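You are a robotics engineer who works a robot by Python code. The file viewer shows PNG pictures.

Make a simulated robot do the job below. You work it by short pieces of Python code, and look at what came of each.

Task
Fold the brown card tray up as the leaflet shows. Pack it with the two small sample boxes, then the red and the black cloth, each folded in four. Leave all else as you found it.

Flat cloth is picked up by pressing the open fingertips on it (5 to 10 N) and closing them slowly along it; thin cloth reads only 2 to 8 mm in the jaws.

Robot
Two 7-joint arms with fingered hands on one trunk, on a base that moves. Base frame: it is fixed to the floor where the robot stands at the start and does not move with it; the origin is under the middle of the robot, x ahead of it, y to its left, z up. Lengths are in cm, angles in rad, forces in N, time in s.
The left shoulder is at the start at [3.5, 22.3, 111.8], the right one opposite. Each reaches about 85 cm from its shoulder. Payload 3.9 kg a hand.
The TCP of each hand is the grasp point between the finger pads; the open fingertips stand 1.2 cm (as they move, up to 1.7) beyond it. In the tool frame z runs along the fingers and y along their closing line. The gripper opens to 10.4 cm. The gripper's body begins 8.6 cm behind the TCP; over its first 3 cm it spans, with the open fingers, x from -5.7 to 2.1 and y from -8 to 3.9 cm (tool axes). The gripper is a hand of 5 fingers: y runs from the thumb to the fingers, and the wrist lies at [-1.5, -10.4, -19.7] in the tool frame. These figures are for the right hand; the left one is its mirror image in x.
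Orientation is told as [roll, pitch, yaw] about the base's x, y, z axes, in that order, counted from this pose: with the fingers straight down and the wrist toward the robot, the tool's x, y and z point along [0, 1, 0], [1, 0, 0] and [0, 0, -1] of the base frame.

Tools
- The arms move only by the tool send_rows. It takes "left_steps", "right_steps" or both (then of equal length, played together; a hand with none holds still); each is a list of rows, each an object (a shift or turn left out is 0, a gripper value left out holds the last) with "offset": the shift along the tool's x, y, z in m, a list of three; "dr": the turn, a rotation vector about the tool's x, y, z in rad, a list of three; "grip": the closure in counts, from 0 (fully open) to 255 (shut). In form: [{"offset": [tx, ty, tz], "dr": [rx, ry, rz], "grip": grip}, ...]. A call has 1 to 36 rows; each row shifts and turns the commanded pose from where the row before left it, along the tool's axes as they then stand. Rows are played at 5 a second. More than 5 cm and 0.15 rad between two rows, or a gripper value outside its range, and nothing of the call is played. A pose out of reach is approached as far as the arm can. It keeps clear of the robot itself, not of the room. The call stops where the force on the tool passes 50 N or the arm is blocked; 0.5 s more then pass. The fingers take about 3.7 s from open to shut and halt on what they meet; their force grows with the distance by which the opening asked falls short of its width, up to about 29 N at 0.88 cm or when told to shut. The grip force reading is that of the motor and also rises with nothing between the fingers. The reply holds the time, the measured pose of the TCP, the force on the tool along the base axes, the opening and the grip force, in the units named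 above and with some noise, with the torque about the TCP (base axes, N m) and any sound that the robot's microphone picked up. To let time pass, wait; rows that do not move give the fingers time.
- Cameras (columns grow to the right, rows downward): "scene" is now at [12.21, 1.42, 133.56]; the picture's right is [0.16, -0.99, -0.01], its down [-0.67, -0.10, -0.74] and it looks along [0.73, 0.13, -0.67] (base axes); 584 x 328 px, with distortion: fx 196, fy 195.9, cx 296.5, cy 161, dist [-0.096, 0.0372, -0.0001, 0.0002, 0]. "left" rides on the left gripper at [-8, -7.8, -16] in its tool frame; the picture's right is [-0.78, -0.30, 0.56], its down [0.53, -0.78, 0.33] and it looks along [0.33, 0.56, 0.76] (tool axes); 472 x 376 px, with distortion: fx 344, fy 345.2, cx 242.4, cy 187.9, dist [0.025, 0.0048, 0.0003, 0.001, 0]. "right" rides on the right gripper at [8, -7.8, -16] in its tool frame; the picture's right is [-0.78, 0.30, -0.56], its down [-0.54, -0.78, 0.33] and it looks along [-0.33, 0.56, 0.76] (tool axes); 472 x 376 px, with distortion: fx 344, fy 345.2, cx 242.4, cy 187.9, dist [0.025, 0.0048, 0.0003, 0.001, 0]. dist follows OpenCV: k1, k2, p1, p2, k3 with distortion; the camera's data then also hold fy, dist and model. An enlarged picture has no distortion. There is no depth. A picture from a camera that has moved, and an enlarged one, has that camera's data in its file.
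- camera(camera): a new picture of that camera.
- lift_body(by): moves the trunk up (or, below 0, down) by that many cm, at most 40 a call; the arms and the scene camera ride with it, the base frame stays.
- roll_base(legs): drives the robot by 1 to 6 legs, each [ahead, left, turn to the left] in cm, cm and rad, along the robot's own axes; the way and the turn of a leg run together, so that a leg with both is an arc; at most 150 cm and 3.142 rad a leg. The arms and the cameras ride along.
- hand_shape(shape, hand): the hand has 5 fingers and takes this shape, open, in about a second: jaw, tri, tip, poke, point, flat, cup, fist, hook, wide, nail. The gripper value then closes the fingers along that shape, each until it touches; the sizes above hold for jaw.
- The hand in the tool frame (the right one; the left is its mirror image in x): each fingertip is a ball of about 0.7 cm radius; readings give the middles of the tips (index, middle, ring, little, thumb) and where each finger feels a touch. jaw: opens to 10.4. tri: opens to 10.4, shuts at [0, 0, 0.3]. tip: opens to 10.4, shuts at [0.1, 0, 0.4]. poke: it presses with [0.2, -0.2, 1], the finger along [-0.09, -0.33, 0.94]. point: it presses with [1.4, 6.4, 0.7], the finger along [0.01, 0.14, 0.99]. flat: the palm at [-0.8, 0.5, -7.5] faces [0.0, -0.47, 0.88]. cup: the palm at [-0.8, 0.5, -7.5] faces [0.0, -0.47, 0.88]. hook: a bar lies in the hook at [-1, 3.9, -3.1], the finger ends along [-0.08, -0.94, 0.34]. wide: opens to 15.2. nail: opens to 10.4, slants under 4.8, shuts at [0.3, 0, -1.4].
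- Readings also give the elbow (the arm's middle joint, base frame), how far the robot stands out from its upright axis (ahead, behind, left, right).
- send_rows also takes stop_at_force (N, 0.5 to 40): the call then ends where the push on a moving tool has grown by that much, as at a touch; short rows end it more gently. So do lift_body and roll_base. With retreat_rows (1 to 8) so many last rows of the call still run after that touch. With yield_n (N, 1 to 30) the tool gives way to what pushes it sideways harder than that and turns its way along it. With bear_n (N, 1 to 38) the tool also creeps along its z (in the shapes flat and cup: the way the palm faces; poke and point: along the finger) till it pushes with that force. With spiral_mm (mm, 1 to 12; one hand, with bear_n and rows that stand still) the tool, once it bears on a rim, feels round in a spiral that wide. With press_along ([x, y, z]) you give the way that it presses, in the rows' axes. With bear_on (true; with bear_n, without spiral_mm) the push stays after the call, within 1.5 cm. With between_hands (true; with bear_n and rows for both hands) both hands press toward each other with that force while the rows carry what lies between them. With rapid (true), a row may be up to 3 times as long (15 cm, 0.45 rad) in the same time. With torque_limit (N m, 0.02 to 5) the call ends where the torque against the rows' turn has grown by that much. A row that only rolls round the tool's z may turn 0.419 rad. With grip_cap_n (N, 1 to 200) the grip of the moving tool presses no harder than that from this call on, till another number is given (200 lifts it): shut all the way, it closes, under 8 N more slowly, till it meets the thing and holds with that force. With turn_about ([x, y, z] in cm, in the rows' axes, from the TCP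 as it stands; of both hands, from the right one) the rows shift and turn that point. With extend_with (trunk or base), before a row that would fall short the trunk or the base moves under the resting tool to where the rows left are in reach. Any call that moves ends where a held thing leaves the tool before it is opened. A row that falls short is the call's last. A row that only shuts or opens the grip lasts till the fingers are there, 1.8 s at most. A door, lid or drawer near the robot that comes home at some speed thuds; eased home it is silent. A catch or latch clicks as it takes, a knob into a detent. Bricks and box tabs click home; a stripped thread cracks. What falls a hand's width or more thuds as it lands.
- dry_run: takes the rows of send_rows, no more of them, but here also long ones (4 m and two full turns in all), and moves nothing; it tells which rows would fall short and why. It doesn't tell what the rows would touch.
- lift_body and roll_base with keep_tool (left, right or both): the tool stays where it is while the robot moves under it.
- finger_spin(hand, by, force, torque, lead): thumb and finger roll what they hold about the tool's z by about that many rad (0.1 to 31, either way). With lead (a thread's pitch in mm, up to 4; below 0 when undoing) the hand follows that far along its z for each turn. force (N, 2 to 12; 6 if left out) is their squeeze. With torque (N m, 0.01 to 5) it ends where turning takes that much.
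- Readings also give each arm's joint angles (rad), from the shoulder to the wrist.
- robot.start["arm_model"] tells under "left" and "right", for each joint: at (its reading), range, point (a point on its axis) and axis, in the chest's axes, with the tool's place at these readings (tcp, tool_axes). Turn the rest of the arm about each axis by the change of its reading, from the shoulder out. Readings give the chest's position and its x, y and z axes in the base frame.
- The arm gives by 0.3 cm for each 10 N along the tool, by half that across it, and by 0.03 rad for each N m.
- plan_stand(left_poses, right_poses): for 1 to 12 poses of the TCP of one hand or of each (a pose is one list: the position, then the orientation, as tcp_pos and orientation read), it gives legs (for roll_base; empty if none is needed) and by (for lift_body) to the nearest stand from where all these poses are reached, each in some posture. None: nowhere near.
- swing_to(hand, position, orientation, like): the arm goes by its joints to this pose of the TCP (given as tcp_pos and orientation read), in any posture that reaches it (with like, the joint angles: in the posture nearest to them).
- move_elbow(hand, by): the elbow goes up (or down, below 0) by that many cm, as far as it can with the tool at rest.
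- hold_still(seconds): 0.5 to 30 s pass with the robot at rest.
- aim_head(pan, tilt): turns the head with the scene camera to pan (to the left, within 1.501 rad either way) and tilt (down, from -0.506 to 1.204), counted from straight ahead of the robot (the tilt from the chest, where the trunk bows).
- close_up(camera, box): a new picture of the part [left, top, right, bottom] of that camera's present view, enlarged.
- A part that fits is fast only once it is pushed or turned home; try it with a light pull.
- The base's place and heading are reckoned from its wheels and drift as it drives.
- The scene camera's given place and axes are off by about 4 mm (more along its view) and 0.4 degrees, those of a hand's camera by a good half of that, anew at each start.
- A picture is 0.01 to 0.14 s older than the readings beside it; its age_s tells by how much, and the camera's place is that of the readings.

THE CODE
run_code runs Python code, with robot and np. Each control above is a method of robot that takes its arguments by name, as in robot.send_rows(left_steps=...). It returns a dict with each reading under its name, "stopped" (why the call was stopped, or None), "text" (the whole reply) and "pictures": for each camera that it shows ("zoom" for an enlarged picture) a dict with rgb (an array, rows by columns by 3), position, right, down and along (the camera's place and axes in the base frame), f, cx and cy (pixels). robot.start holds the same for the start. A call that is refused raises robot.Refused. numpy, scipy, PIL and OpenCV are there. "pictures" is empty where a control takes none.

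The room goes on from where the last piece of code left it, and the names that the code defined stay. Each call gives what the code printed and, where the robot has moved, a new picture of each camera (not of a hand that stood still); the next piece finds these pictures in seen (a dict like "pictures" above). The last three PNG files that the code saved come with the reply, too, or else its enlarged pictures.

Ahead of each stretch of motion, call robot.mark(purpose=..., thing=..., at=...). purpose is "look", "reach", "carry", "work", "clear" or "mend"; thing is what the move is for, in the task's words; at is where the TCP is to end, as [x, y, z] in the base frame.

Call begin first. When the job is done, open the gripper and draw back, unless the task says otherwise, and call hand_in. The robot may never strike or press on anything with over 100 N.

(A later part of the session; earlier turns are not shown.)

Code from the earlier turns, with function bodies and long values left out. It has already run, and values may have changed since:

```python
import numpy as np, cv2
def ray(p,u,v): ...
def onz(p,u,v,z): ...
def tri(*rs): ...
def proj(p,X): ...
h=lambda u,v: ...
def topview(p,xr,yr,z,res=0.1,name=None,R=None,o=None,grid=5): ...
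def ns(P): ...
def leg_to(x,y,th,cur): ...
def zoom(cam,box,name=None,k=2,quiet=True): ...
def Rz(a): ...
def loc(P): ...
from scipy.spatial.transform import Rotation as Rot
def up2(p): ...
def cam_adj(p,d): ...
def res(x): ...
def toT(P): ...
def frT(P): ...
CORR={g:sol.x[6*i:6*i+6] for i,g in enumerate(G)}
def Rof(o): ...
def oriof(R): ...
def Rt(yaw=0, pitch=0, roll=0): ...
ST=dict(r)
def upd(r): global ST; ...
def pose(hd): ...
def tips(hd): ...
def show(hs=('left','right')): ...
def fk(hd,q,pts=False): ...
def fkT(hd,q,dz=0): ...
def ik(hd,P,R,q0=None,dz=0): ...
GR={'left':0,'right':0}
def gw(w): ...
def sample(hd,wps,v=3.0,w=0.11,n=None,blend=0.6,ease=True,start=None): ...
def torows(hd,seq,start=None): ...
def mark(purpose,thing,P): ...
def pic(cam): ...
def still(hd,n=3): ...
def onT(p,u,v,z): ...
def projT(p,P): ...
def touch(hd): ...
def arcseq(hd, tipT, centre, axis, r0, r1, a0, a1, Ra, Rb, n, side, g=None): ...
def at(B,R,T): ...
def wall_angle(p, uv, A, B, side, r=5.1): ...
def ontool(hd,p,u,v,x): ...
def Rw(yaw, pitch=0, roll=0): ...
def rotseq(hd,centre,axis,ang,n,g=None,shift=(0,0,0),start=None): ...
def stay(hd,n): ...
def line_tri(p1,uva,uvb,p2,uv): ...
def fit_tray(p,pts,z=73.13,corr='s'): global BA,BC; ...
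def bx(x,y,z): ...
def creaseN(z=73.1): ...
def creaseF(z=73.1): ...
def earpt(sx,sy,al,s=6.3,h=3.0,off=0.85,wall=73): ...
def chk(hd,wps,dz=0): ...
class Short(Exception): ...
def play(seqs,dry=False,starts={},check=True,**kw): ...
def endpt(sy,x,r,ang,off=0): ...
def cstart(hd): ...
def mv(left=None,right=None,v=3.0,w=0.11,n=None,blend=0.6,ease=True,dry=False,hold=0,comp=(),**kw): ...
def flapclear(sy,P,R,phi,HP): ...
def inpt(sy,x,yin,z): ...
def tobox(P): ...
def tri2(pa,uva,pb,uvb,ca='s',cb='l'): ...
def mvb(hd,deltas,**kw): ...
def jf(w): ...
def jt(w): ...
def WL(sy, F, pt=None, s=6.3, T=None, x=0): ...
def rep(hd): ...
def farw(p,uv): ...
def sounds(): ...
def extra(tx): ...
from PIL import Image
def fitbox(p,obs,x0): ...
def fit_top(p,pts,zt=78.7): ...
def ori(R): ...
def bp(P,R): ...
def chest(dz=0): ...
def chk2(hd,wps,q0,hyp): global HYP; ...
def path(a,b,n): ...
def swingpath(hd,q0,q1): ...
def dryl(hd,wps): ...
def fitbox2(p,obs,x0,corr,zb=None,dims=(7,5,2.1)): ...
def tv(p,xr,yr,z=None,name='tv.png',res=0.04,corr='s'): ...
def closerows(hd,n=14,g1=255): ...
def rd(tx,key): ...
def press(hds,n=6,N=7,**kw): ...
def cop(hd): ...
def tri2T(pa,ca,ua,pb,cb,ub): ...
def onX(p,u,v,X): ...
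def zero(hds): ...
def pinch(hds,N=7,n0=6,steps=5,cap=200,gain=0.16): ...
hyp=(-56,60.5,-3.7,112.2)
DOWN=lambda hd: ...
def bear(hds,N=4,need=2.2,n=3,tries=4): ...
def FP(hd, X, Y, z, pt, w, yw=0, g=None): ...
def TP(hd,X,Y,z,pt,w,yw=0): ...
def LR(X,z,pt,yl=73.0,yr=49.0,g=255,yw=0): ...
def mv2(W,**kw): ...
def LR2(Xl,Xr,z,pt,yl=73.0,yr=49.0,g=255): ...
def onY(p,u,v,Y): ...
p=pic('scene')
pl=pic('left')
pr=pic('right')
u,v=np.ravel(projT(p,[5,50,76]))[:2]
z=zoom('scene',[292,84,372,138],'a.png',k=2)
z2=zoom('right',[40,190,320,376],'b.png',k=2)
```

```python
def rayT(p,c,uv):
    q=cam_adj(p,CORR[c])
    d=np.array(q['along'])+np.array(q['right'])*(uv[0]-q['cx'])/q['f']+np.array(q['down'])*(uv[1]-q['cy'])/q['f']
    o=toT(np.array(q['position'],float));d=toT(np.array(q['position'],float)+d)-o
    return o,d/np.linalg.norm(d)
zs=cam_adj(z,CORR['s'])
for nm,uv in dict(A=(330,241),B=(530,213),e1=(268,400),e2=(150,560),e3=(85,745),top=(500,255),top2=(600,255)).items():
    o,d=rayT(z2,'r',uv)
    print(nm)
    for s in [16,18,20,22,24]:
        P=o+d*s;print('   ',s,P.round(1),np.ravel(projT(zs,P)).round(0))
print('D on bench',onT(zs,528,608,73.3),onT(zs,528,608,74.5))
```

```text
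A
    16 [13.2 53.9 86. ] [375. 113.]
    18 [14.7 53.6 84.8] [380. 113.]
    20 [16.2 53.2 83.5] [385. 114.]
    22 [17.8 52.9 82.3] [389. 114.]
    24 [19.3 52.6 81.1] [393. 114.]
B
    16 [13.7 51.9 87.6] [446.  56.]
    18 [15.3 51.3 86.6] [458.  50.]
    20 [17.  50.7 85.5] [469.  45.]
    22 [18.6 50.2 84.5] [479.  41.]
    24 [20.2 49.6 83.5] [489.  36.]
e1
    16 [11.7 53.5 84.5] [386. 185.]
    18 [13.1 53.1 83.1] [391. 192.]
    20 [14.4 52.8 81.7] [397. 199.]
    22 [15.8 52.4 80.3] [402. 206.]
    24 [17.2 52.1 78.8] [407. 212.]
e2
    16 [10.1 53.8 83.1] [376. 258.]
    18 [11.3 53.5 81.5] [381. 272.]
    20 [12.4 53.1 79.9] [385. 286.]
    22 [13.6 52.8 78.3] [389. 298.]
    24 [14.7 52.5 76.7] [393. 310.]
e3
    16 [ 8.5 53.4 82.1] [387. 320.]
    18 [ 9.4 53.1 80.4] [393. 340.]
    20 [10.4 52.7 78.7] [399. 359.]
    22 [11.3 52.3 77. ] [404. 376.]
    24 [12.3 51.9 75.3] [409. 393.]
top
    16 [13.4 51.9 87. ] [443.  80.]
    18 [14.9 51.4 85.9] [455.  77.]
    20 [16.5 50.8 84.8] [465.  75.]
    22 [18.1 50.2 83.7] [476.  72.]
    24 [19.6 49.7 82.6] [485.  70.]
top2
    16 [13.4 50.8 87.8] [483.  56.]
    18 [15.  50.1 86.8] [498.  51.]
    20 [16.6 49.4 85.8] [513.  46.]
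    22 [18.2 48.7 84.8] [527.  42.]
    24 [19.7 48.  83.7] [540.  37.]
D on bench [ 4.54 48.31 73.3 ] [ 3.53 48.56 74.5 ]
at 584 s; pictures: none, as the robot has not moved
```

```python
am=robot.start['arm_model']
for hd in ('left','right'): print(hd,[np.round(j['range'],2).tolist() for j in (am[hd]['joints'] if 'joints' in am[hd] else am[hd])] if True else '')
hyp=(-55,60.5,0,112)
qr=ST['right_joint angles'];ql=ST['left_joint angles']
chk2('right',[([8,54,90],Rt(25,-20)),([0,60,90],Rt(50,-5)),([-4,66,83],Rt(70,10)),([-4,69,79],Rt(75,25)),([-4,69,79],Rt(75,40))],qr,hyp)
print()
chk2('left',[([-14,80,84],Rt(-15,-40)),([-14,74,80],Rt(-15,-62)),([-10,70,79],Rt(-15,-62)),([-10,70,79],Rt(-15,-62,30)),([-10,70,79],Rt(-15,-62,-30))],ql,hyp)
```

```text
Traceback (most recent call last):
  File "code183", line 2, in <module>
    for hd in ('left','right'): print(hd,[np.round(j['range'],2).tolist() for j in (am[hd]['joints'] if 'joints' in am[hd] else am[hd])] if True else '')
                                                   ~^^^^^^^^^
TypeError: string indices must be integers, not 'str'
at 584 s; pictures: none, as the robot has not moved
```

```python
print(am['left']['range'],am['right']['range'])
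hyp=(-55,60.5,0,112)
qr=ST['right_joint angles'];ql=ST['left_joint angles']
chk2('right',[([8,54,90],Rt(25,-20)),([0,60,90],Rt(50,-5)),([-4,66,83],Rt(70,10)),([-4,69,79],Rt(75,25)),([-4,69,79],Rt(75,40))],qr,hyp)
print()
chk2('left',[([-14,80,84],Rt(-15,-40)),([-14,74,80],Rt(-15,-62)),([-10,70,79],Rt(-15,-62)),([-10,70,79],Rt(-15,-62,30)),([-10,70,79],Rt(-15,-62,-30))],ql,hyp)
```

```text
[[-1.15192, 2.96706], [-0.40143, 2.56563], [-2.56563, 2.56563], [0.03491, 2.51327], [-2.86234, 2.86234], [-2.00713, 2.00713], [-3.00197, 3.00197]] [[-1.15192, 2.96706], [-0.40143, 2.56563], [-2.56563, 2.56563], [0.03491, 2.51327], [-2.86234, 2.86234], [-2.00713, 2.00713], [-3.00197, 3.00197]]
r [ 8 54 90] [ 1.15  0.53 -1.05  1.63  0.63 -0.95  0.6 ] 0.0 elb [-26.  23.  98.]
r [ 0 60 90] [ 1.25  0.44 -1.08  1.62  1.08 -1.15  0.16] 0.0 elb [-23.  26. 100.]
r [-4 66 83] [ 1.26  0.19 -1.21  1.36  1.2  -1.28 -0.17] 0.0 elb [-21.  34. 100.]
r [-4 69 79] [ 1.32 -0.09 -1.32  0.96  1.2  -1.4  -0.31] 0.0 elb [-21.  43. 101.]
r [-4 69 79] [ 1.44 -0.35 -1.56  0.51  1.38 -1.48 -0.43] 0.06 elb [-22.  51. 105.]

l [-14  80  84] [ 0.03  1.1  -0.65  2.4  -0.56 -0.75  1.42] 0.01 elb [-51. 111.  96.]
l [-14  74  80] [ 0.07  0.83 -0.97  2.07 -1.56 -0.86  2.01] 0.0 elb [-51. 106.  88.]
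l [-10  70  79] [ 0.18  0.67 -0.98  1.94 -1.5  -0.8   1.94] 0.0 elb [-48. 102.  85.]
l [-10  70  79] [ 0.11  0.32 -0.94  1.82 -1.6  -1.13  1.43] 0.0 elb [-50.  92.  80.]
l [-10  70  79] [ 1.1   0.85 -2.07  1.78 -1.6  -1.11  2.87] 0.02 elb [-33. 106.  99.]
at 584 s; pictures: none, as the robot has not moved
```

```python
mark('mend','red cloth',[-3.5,65,79.5])
mv(right=[([11,51,90.5],Rt(15,-22),255),([2,56,90],Rt(48,-5),255),([-2.5,62,83],Rt(68,14),255),([-3.5,65,79.5],Rt(72,22),255)],
   left=[([-15,79,83],Rt(-15,-42),gw(5)),([-18.5,72,80.5],Rt(-15,-60),gw(5))],v=2.6,w=0.11)
show()
z=zoom('scene',[250,110,380,183],'a.png')
pl=zoom('left',[0,0,472,376],'b.png');pr=zoom('right',[0,0,472,376],'c.png')
```

```text
t 587.5 stopped None
left [-18.58  71.99  80.55] ypr [-14.6 -59.7  -0.4] F [ 1.12  0.2  -0.1 ] w 4.95 gf 0.0 q [-0.22  0.72 -0.77  2.18 -1.64 -0.73  1.89]
right [-3.55 64.89 79.57] ypr [72.2 22.1  0.3] F [0.27 0.3  0.9 ] w 0.77 gf 10.1 q [ 1.32  0.08 -1.35  1.15  1.25 -1.35 -0.24]
at 588 s; pictures: scene, right, left, a.png, b.png, c.png
```

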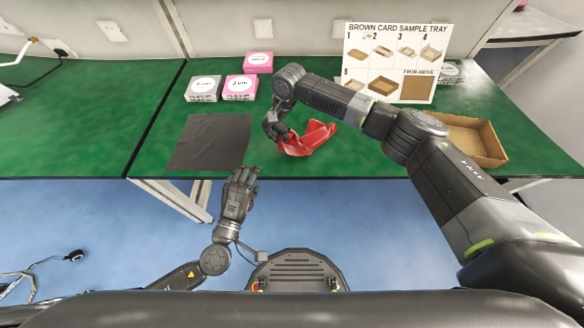

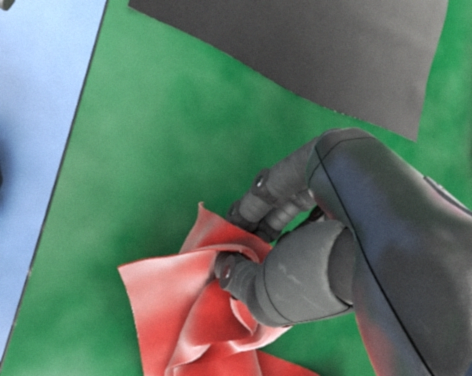

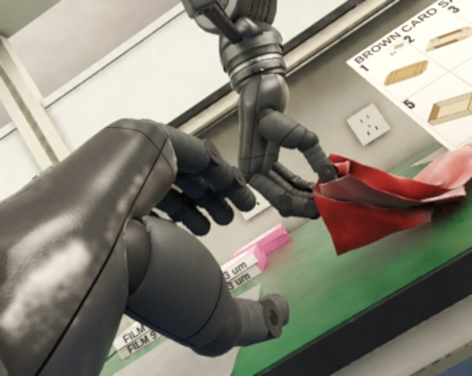

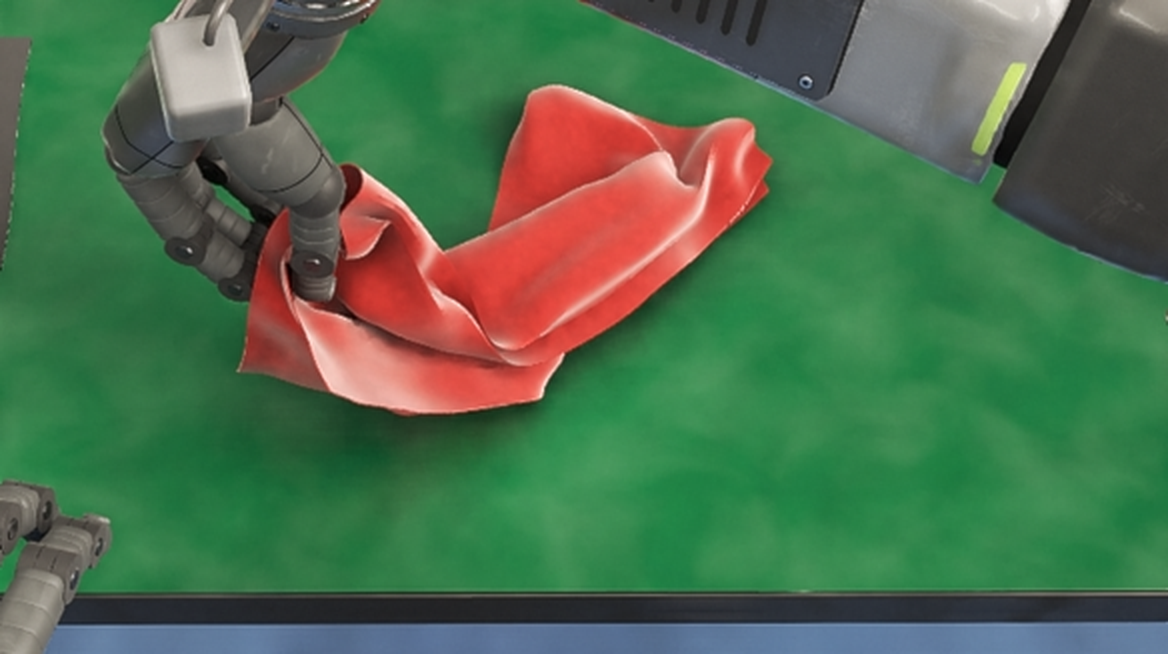

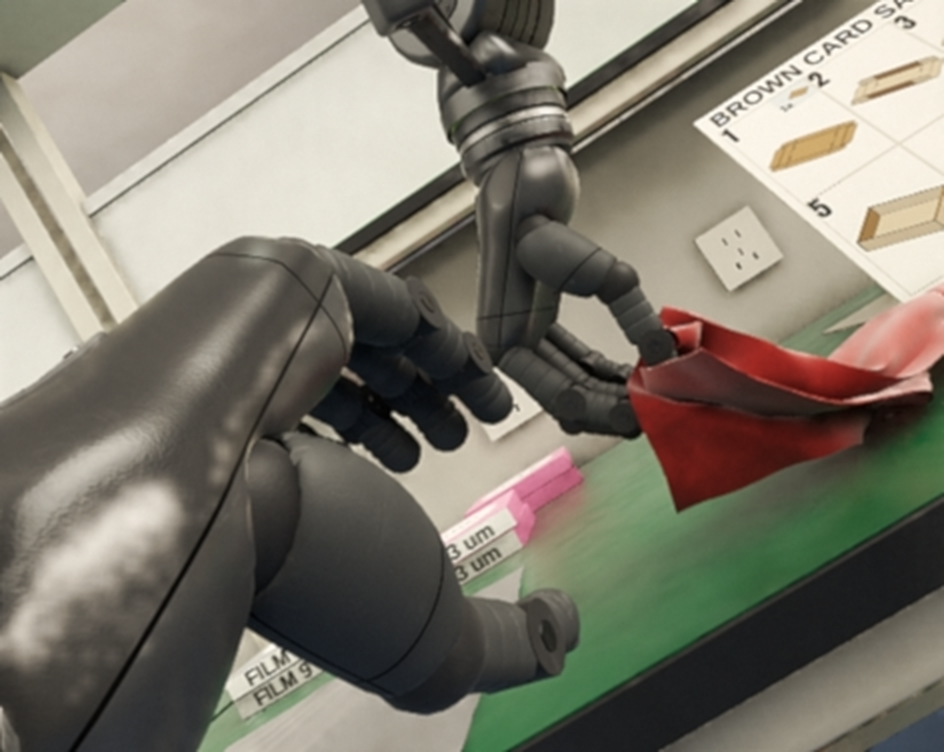

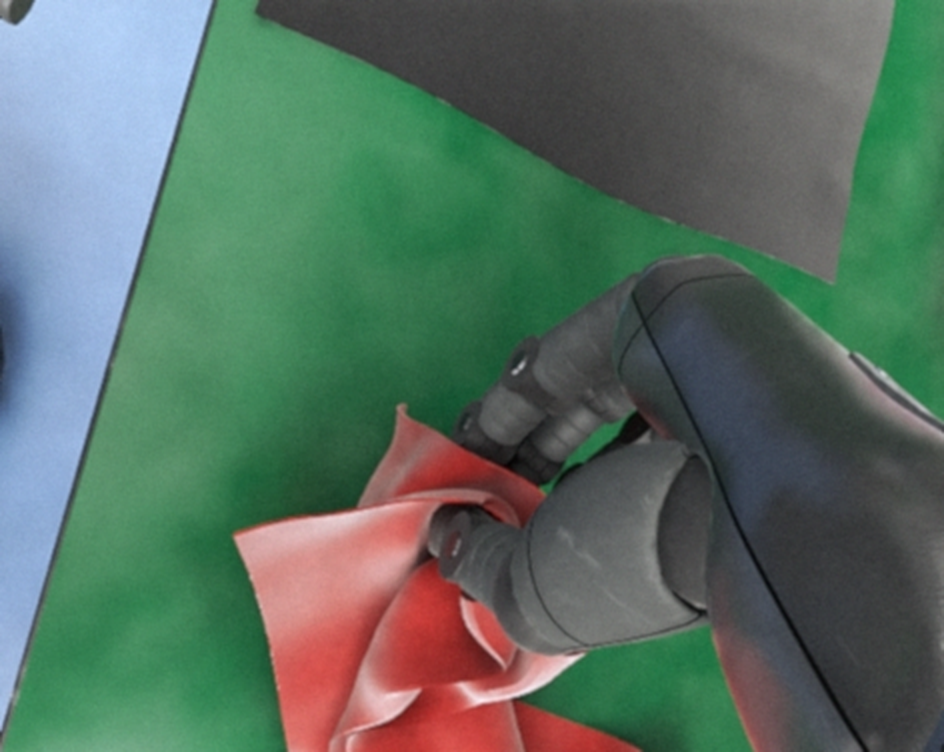

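```python
print('A',tri2T(z,'s',(330,392),pr,'r',(234,535)),tri2T(pl,'l',(641,370),pr,'r',(234,535)),tri2T(z,'s',(330,392),pl,'l',(641,370)))
print('B',tri2T(z,'s',(239,371),pr,'r',(402,404)),tri2T(pl,'l',(678,511),pr,'r',(402,404)))
pl2=zoom('left',[290,120,472,265],'b.png')
z3=zoom('scene',[268,112,348,160],'a.png')
print(tips('right'))
```

```text
A (array([-9.63, 63.35, 80.83]), 0.13) (array([-9.56, 64.64, 81.62]), 1.27) (array([-9.73, 64.68, 81.25]), 1.25)
B (array([-4.8 , 67.37, 75.19]), 0.1) (array([-4.7 , 67.4 , 74.96]), 0.12)
[[-3.9  65.66 79.  ]
 [-2.34 65.29 78.91]
 [-0.87 64.58 79.45]
 [ 0.77 64.76 80.36]
 [-3.81 64.38 79.71]]
at 588 s; pictures: b.png, a.png
```

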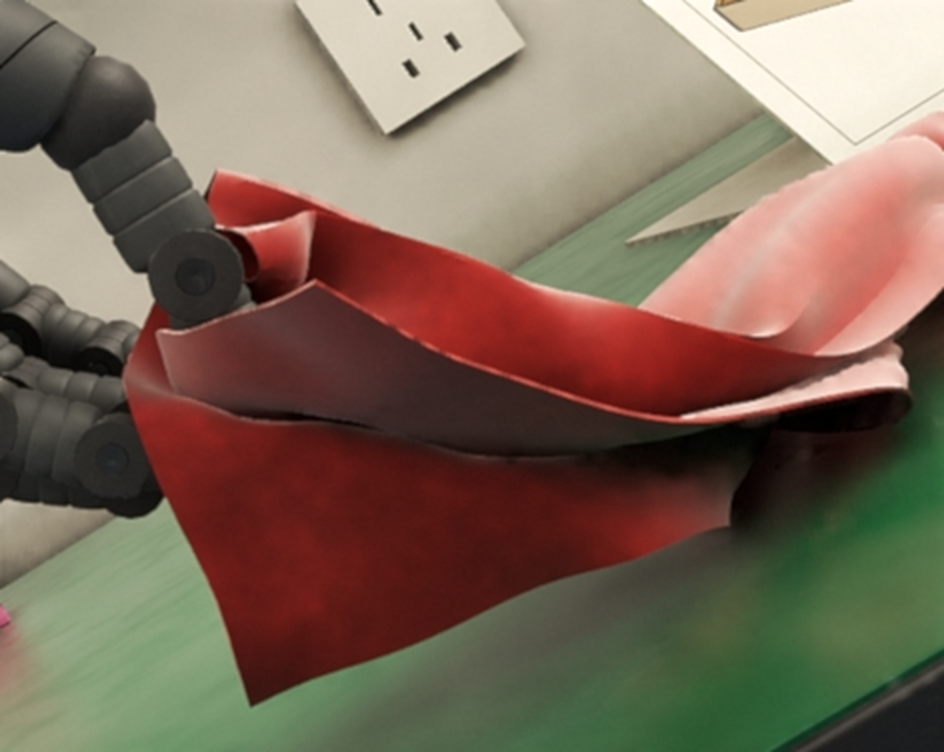

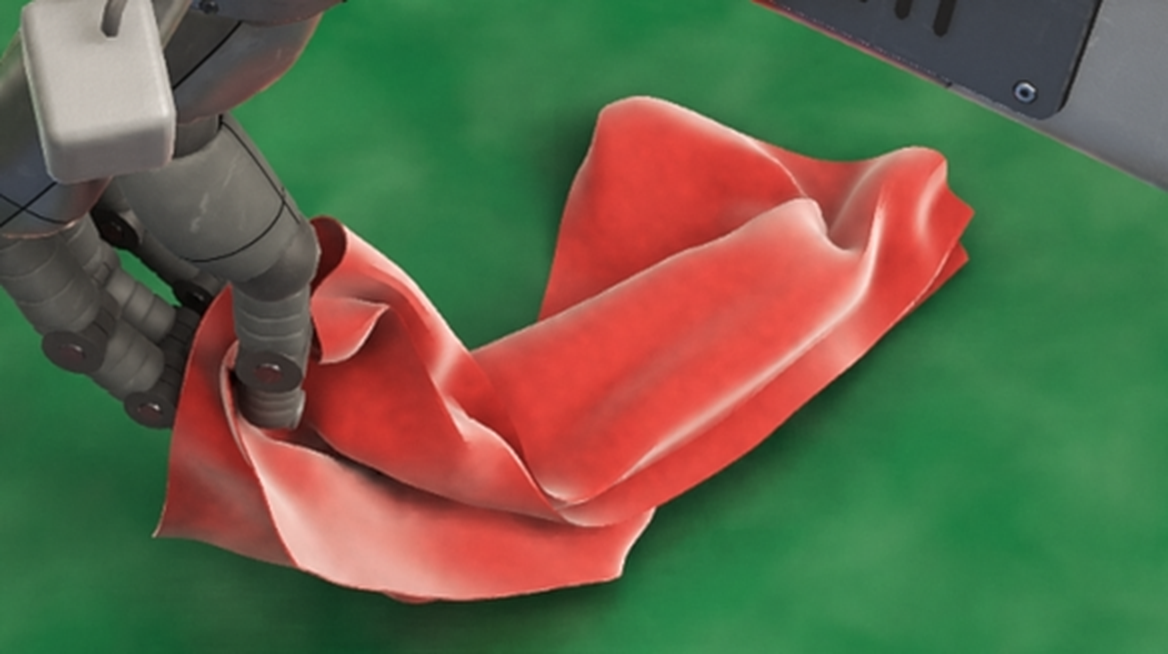

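```python
def curve_match(pa,ca,uvs,pb,cb,poly):
    poly=np.array(poly,float);s=np.r_[0,np.cumsum(np.linalg.norm(np.diff(poly,axis=0),axis=1))]
    t=np.linspace(0,s[-1],300);pts=np.stack([np.interp(t,s,poly[:,k]) for k in range(2)],1)
    out=[]
    for uv in uvs:
        rs=[tri2T(pa,ca,uv,pb,cb,tuple(q)) for q in pts];i=int(np.argmin([abs(r[1]) for r in rs]));out.append(rs[i][0]);print(uv,pts[i].round(0),rs[i])
    return np.array(out)
print(tri2T(z3,'s',(298,568),pl2,'l',(316,281)),tri2T(pr,'r',(234,535),pl2,'l',(316,281)))
eAD=curve_match(z3,'s',[(340,582),(380,591),(450,600),(540,590),(620,576)],pl2,'l',[(316,281),(400,335),(500,382),(600,410),(680,421),(800,405),(905,392)])
eAB=curve_match(pr,'r',[(280,522),(330,513),(380,503)],pl2,'l',[(316,281),(270,301),(220,320),(160,333)])
```

```text
(array([-9.73, 63.44, 80.83]), 0.04) (array([-9.56, 63.34, 80.84]), 0.11)
(340, 582) [426. 347.] (array([-8.92, 62.5 , 79.03]), 0.0)
(380, 591) [514. 386.] (array([-8.32, 61.57, 77.74]), 0.0)
(450, 600) [651. 417.] (array([-7.46, 59.85, 76.06]), 0.0)
(540, 590) [794. 406.] (array([-6.31, 57.52, 74.79]), 0.01)
(620, 576) [905. 392.] (array([-5.13, 55.4 , 73.74]), 0.06)
(280, 522) [292. 291.] (array([-8.66, 63.67, 80.85]), 0.0)
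(330, 513) [258. 306.] (array([-7.59, 64.07, 80.92]), 0.0)
(380, 503) [222. 319.] (array([-6.49, 64.52, 81.01]), 0.0)
at 588 s; pictures: none, as the robot has not moved
```

```python
A=np.array([-9.62,63.37,80.83]);uAB=np.array([0.93,0.35,0.06]);uAD=np.array([0.34,-0.47,-0.81])
nA=np.cross(uAD,uAB);nA/=np.linalg.norm(nA);print(nA)
PA=A+1.7*uAB+1.8*uAD
def Rz(R,deg): return R@Rot.from_euler('z',deg,degrees=True).as_matrix()
for yw,pt,rz in [(0,-68,30),(0,-68,-30),(-10,-62,35),(-10,-62,45),(0,-68,40),(-20,-60,45),(-20,-55,55)]:
    R=Rz(Rt(yw,pt),rz)
    mis=np.degrees(np.arccos(R[:,1]@nA))
    zc=R[:,2];ang=np.degrees(np.arctan2(zc@uAD,zc@uAB))
    P=PA-0.35*R[:,2]
    q,e=None,None
    print(yw,pt,rz,'mis',round(mis),'z from AB',round(ang));chk2('left',[(P,R)],ST['left_joint angles'],hyp)
```

```text
[ 0.26 -0.78  0.56]
0 -68 30 mis 22 z from AB 36
Traceback (most recent call last):
  File "code12", line 51, in ik
    s=least_squares(f,np.clip(q0,rg[:,0]+.03,rg[:,1]-.03),bounds=(rg[:,0]+.02,rg[:,1]-.02))
  File "code12", line 50, in f
    p,r_,_=fkT(hd,q,dz);return np.r_[p-P,30*Rot.from_matrix(r_@R.T).as_rotvec(),0.05*(q-q0),2*np.maximum(0,0.2-np.minimum(q-rg[:,0],rg[:,1]-q))]
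           ~~~^^^^^^^^^
  File "code12", line 46, in fkT
    c,C=chest(dz);P,R,J=fk(hd,q,True);return c+C@P,C@R,c+J@C.T
        ~~~~~^^^^
  File "code110", line 6, in chest
    Q=Rz(np.radians(th))
TypeError: Rz() missing 1 required positional argument: 'deg'
at 588 s; pictures: none, as the robot has not moved
```

```python
def Rz(a): return Rot.from_euler('z',a).as_matrix()
def Rtz(R,deg): return R@Rot.from_euler('z',deg,degrees=True).as_matrix()
import types,dis
for k,f in list(globals().items()):
    if isinstance(f,types.FunctionType):
        g={i.argval for i in dis.get_instructions(f) if i.opname=='LOAD_GLOBAL'}
        h=g&{'A','PA','nA','am','hyp','qr','ql','zs','z','z2','z3','pl','pr','Rz','eAD','eAB'}
        if h: print(k,h)
for yw,pt,rz in [(0,-68,30),(-10,-62,35),(-10,-62,45),(0,-68,40),(-20,-60,45),(-20,-55,55)]:
    R=Rtz(Rt(yw,pt),rz)
    mis=np.degrees(np.arccos(R[:,1]@nA))
    zc=R[:,2];ang=np.degrees(np.arctan2(zc@uAD,zc@uAB))
    P=PA-0.35*R[:,2]
    print(yw,pt,rz,'mis',round(mis),'z from AB',round(ang));chk2('left',[(P,R)],ST['left_joint angles'],hyp)
```

```text
loc {'Rz'}
chest {'Rz'}
fit_tray {'Rz'}
bx {'Rz'}
flapclear {'Rz'}
tobox {'Rz'}
mvb {'Rz'}
0 -68 30 mis 22 z from AB 36
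l [-7.8 63.1 79.6] [ 0.12  0.34 -0.84  1.84 -1.62 -0.58  1.32] 0.0 elb [-49.  92.  80.]
-10 -62 35 mis 13 z from AB 46
l [-7.7 63.2 79.6] [ 0.32  0.57 -1.    1.93 -1.22 -0.5   1.18] 0.0 elb [-44.  99.  84.]
-10 -62 45 mis 5 z from AB 46
l [-7.7 63.2 79.6] [ 0.46  0.66 -1.14  1.95 -1.08 -0.5   1.03] 0.0 elb [-41. 101.  87.]
0 -68 40 mis 12 z from AB 36
l [-7.8 63.1 79.6] [ 0.19  0.43 -0.9   1.88 -1.43 -0.55  1.09] 0.0 elb [-47.  95.  82.]
-20 -60 45 mis 10 z from AB 53
l [-7.7 63.2 79.6] [ 0.56  0.74 -1.17  1.92 -1.18 -0.3   1.26] 0.0 elb [-39. 104.  89.]
-20 -55 55 mis 15 z from AB 56
l [-7.7 63.2 79.7] [ 0.93  0.81 -1.54  1.96 -0.84 -0.35  1.07] 0.0 elb [-34. 105.  96.]
at 588 s; pictures: none, as the robot has not moved
```

```python
RA=Rtz(Rt(0,-70),45);PAt=PA-0.35*RA[:,2]
print(np.degrees(np.arccos(RA[:,1]@nA)),PAt,'cam',PAt+RA@[-8,-7.8,-16])
mark('mend','red cloth',PAt)
mv(left=[(PAt-6*RA[:,2]+[0,1,0],Rtz(Rt(-3,-68),36),gw(4)),(PAt-3.2*RA[:,2],RA,gw(3.4)),(PAt,RA,gw(2.8))],v=2.0,w=0.11)
show(['left']);print(tips('left').round(1))
z=zoom('scene',[250,112,350,172],'a.png')
pl=zoom('left',[150,90,450,330],'b.png');pr=zoom('right',[0,130,310,376],'c.png')
```

```text
7.341692535629857 [-7.76 63.12 79.59] cam [-26.61  62.98  74.57]
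t 590.7 stopped None
left [-7.8  63.1  79.51] ypr [-71.3 -41.5  63.1] F [ 1.4   0.22 -0.3 ] w 2.77 gf 0.0 q [ 0.13  0.41 -0.83  1.88 -1.5  -0.44  1.04]
[[-7.1 61.2 80.4]
 [-6.6 62.4 81.6]
 [-6.5 63.5 82.8]
 [-7.4 64.3 84.3]
 [-8.  64.7 78. ]]
at 591 s; pictures: scene, left, a.png, b.png, c.png
```

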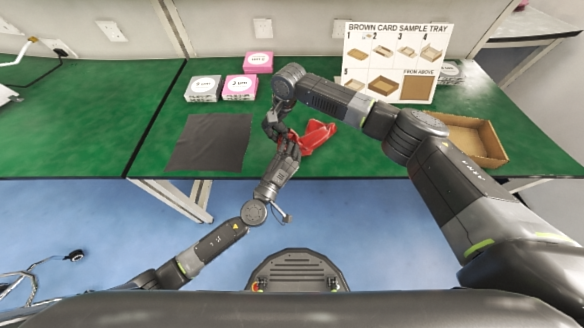

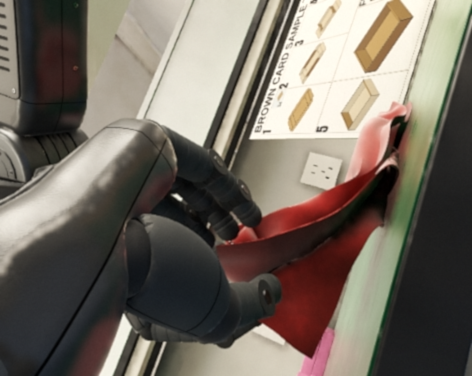

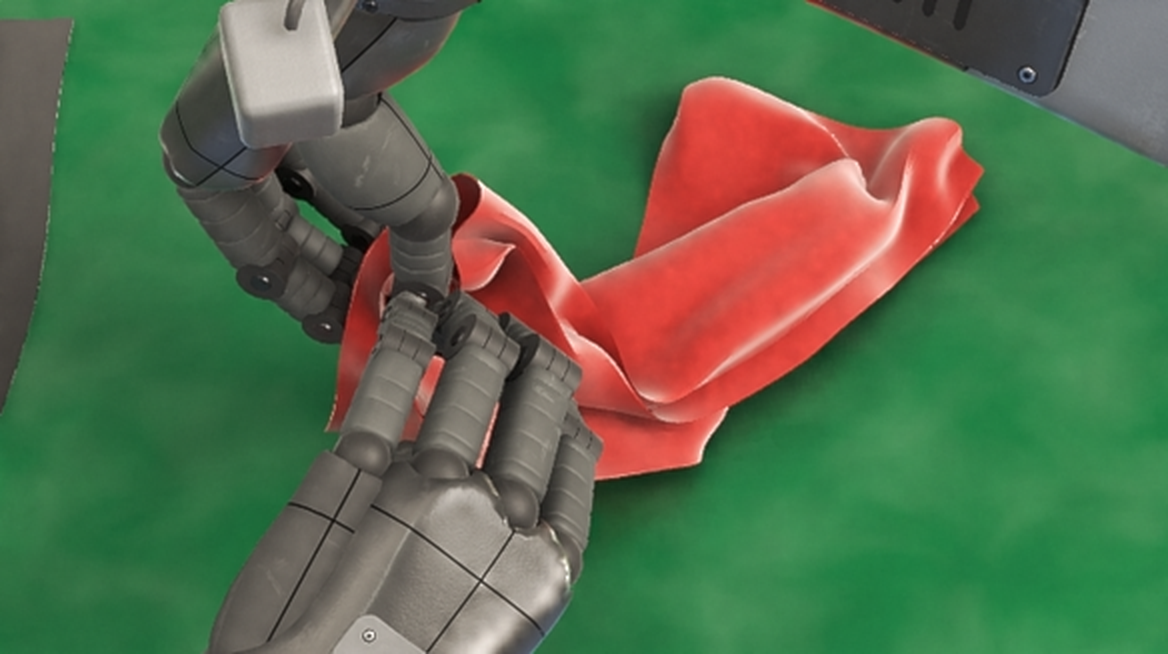

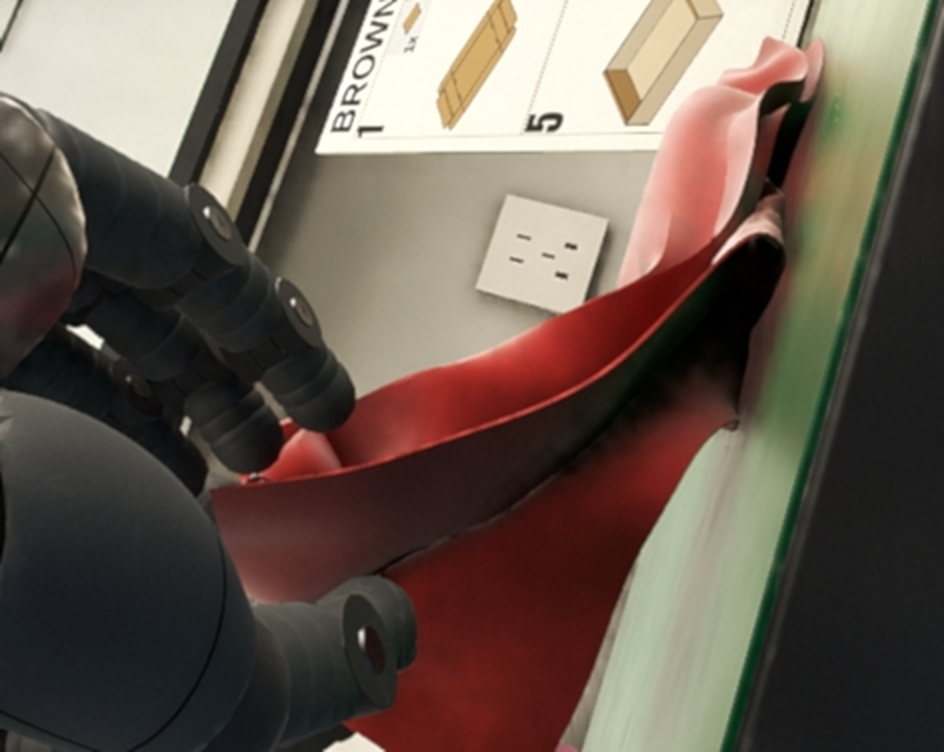

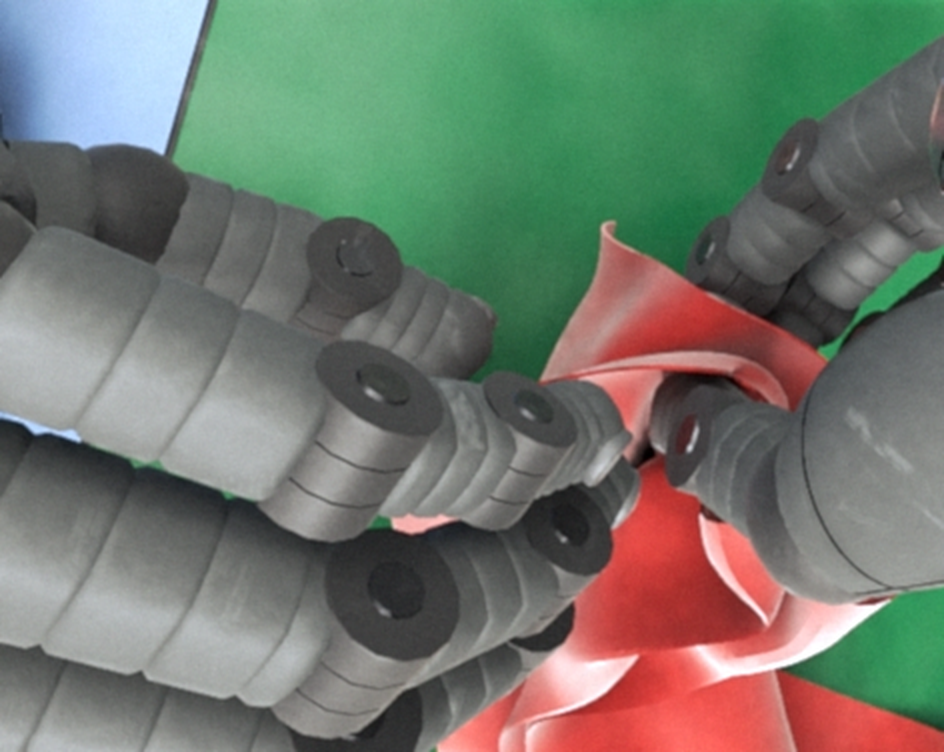

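```python
r=upd(robot.send_rows(left_steps=closerows('left',5),grip_cap_n=10));GR['left']=255
show()
pl=zoom('left',[150,90,450,330],'b.png')
Lh=[([-8,65,86],Rtz(Rt(0,-66),30)),([-7,67,98],Rtz(Rt(0,-55),10)),([-7,67,110],Rt(0,-45))]
chk2('left',Lh,ST['left_joint angles'],hyp)
chk2('right',[([-3,66,85],Rt(70,18)),([-3,60,91],Rt(60,0)),([-12,50,91],Rt(40,-35)),([-20,46,88],Rt(25,-62))],ST['right_joint angles'],hyp)
```

```text
t 594.7 stopped None
left [-7.8  63.09 79.53] ypr [-71.3 -41.5  63.1] F [ 1.06  0.13 -0.1 ] w 0.0 gf 10.5 q [ 0.13  0.41 -0.83  1.88 -1.5  -0.44  1.04]
right [-3.56 64.89 79.58] ypr [72.1 22.   0.2] F [0.06 0.22 0.9 ] w 0.77 gf 10.0 q [ 1.32  0.08 -1.35  1.15  1.25 -1.35 -0.24]
l [-8 65 86] [ 0.15  0.42 -0.8   2.08 -1.16 -0.6   0.9 ] 0.0 elb [-48.  95.  81.]
l [-7 67 98] [ 0.39  0.27 -0.73  2.36 -0.6  -1.14  0.59] 0.01 elb [-41.  90.  82.]
l [ -7  67 110] [ 0.81 -0.06 -0.58  2.37 -0.42 -1.75  0.35] 0.01 elb [-29.  80.  88.]
r [-3 66 85] [ 1.39  0.1  -1.28  1.2   1.28 -1.38 -0.18] 0.0 elb [-20.  37. 104.]
r [-3 60 91] [ 1.31  0.44 -1.1   1.63  1.24 -1.24  0.02] 0.0 elb [-23.  26. 102.]
r [-12  50  91] [ 0.3   0.8  -0.4   2.37  0.66 -0.79  0.26] 0.01 elb [-45.  15.  89.]
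r [-20  46  88] [-0.56  0.5  -0.13  2.4   0.37  0.07 -0.07] 0.01 elb [-67.  23.  87.]
at 595 s; pictures: scene, left, b.png
```

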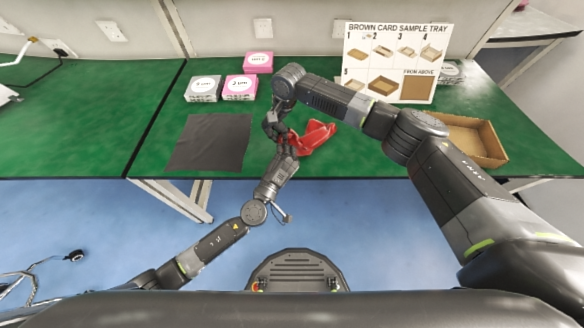

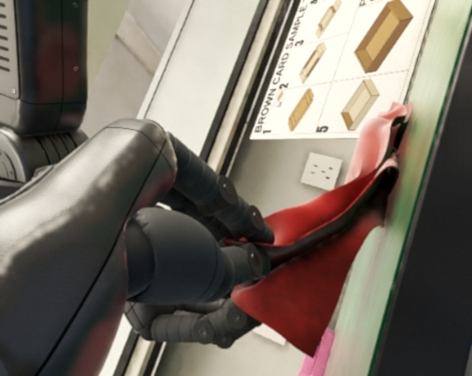

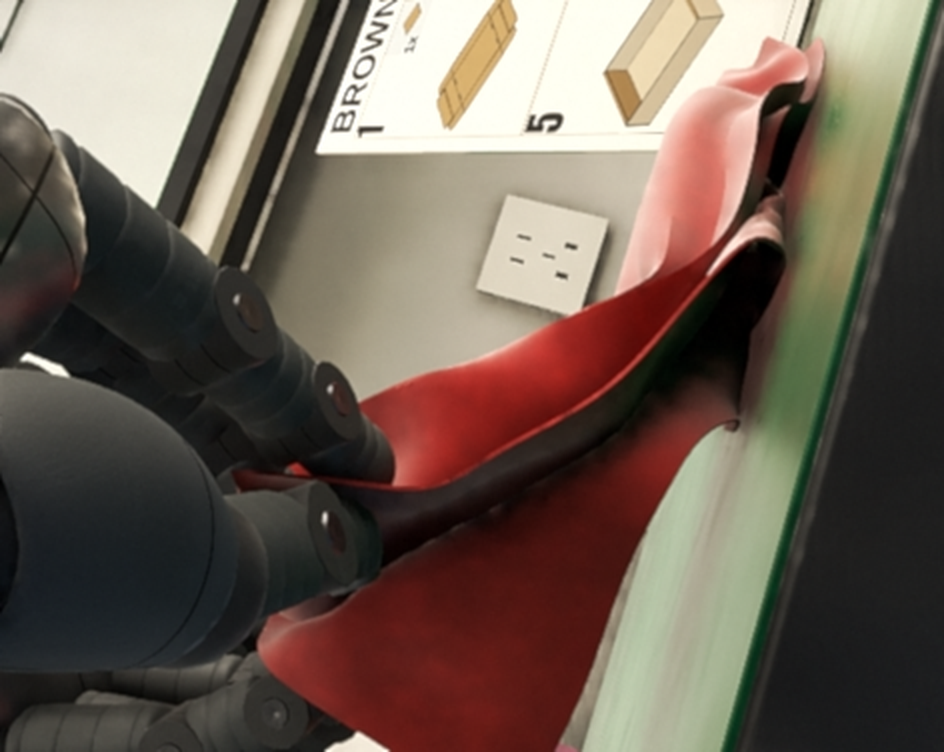

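```python
mark('mend','red cloth',[-12,47,88])
pR,RR=pose('right')
mv(right=[(pR,RR,gw(2.6))],n=3,ease=False)
pL,RL=pose('left')
Wr=[(pR-5*RR[:,2],RR,gw(3)),([-1.5,62,89],Rt(66,8),gw(4)),([-4,53,90],Rt(58,-15),gw(4)),([-9,48,89],Rt(52,-38),gw(4)),([-12,47,88],Rt(48,-55),gw(4))]
sr,_=sample('right',Wr,n=16)
sl_,_=sample('left',[([-8,65,86],Rtz(Rt(0,-68),32),255),([-7,67,97],Rtz(Rt(0,-64),12),255),([-7,67,108],Rt(0,-60),255)],n=14)
sl_=[(pL,RL,255)]*7+sl_;sr=sr+[sr[-1]]*5
play(dict(left=sl_,right=sr))
show()
z=zoom('scene',[200,30,400,180],'a.png')
pr=zoom('right',[0,0,472,376],'c.png')
```

```text
t 602.2 stopped None
left [ -6.99  67.   107.98] ypr [ -0.2 -60.1   0.3] F [ 1.   -0.09 -0.4 ] w 0.0 gf 9.8 q [ 0.63  0.17 -0.76  2.42 -0.62 -1.4   0.62]
right [-11.89  47.07  87.91] ypr [ 48.3 -55.3  -0.2] F [ 1.2 -0.   1. ] w 3.85 gf 0.1 q [ 0.59  1.21 -1.13  2.12  1.21  0.35 -0.23]
at 603 s; pictures: scene, right, left, a.png, c.png
```

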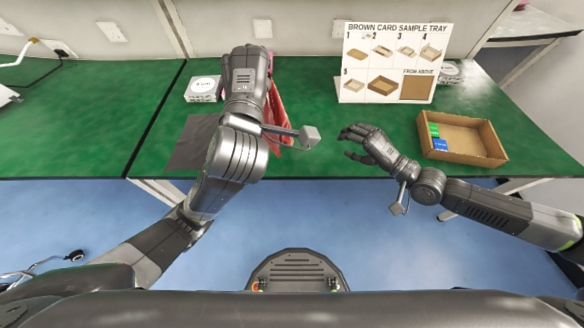

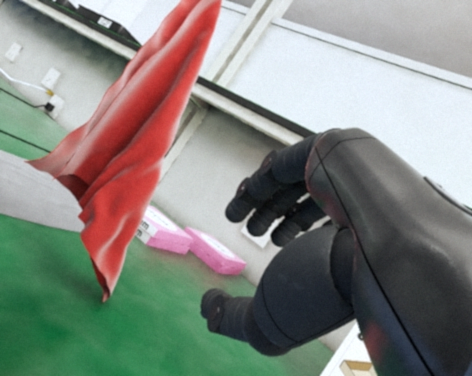

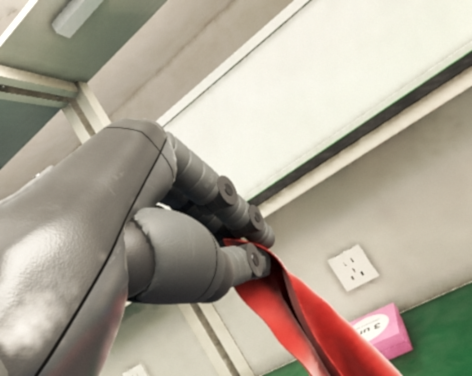

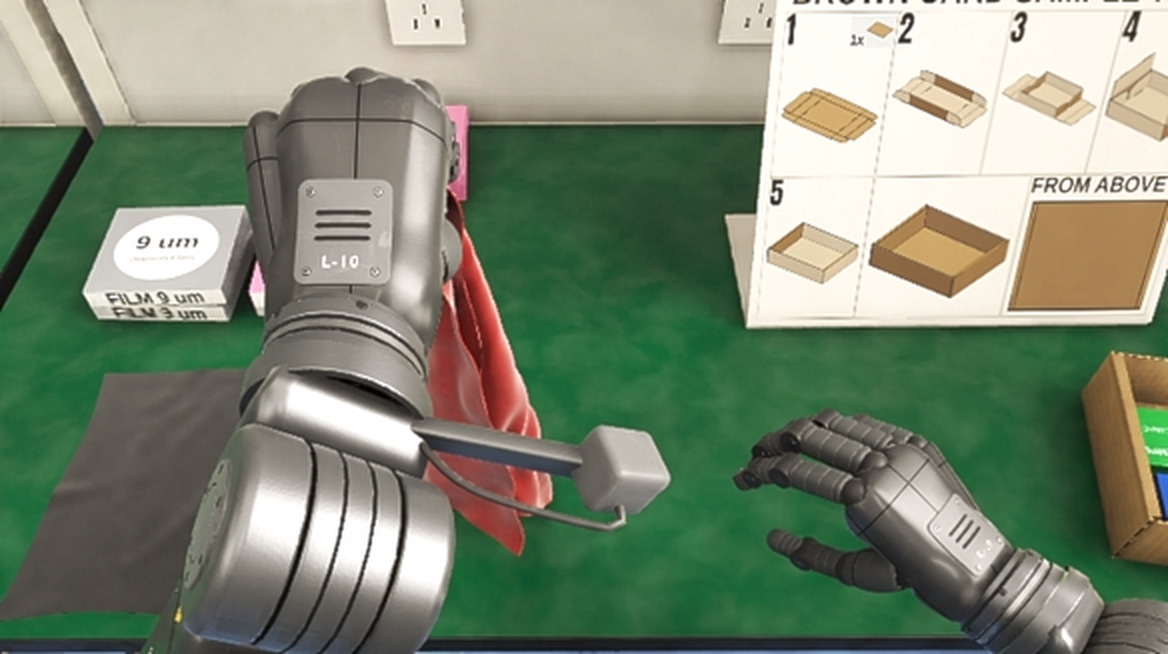

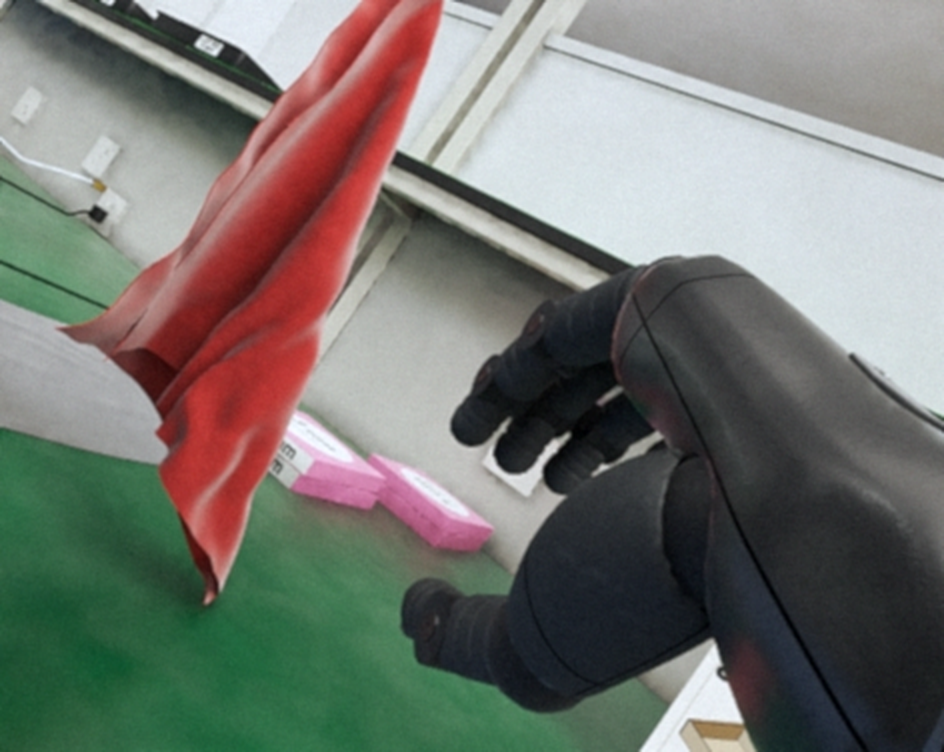

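```python
z=zoom('scene',[250,100,330,165],'a.png')
pr=zoom('right',[10,110,210,310],'c.png')
pl=zoom('left',[200,200,472,376],'b.png')
```

```text
at 606 s; pictures: a.png, c.png, b.png
```

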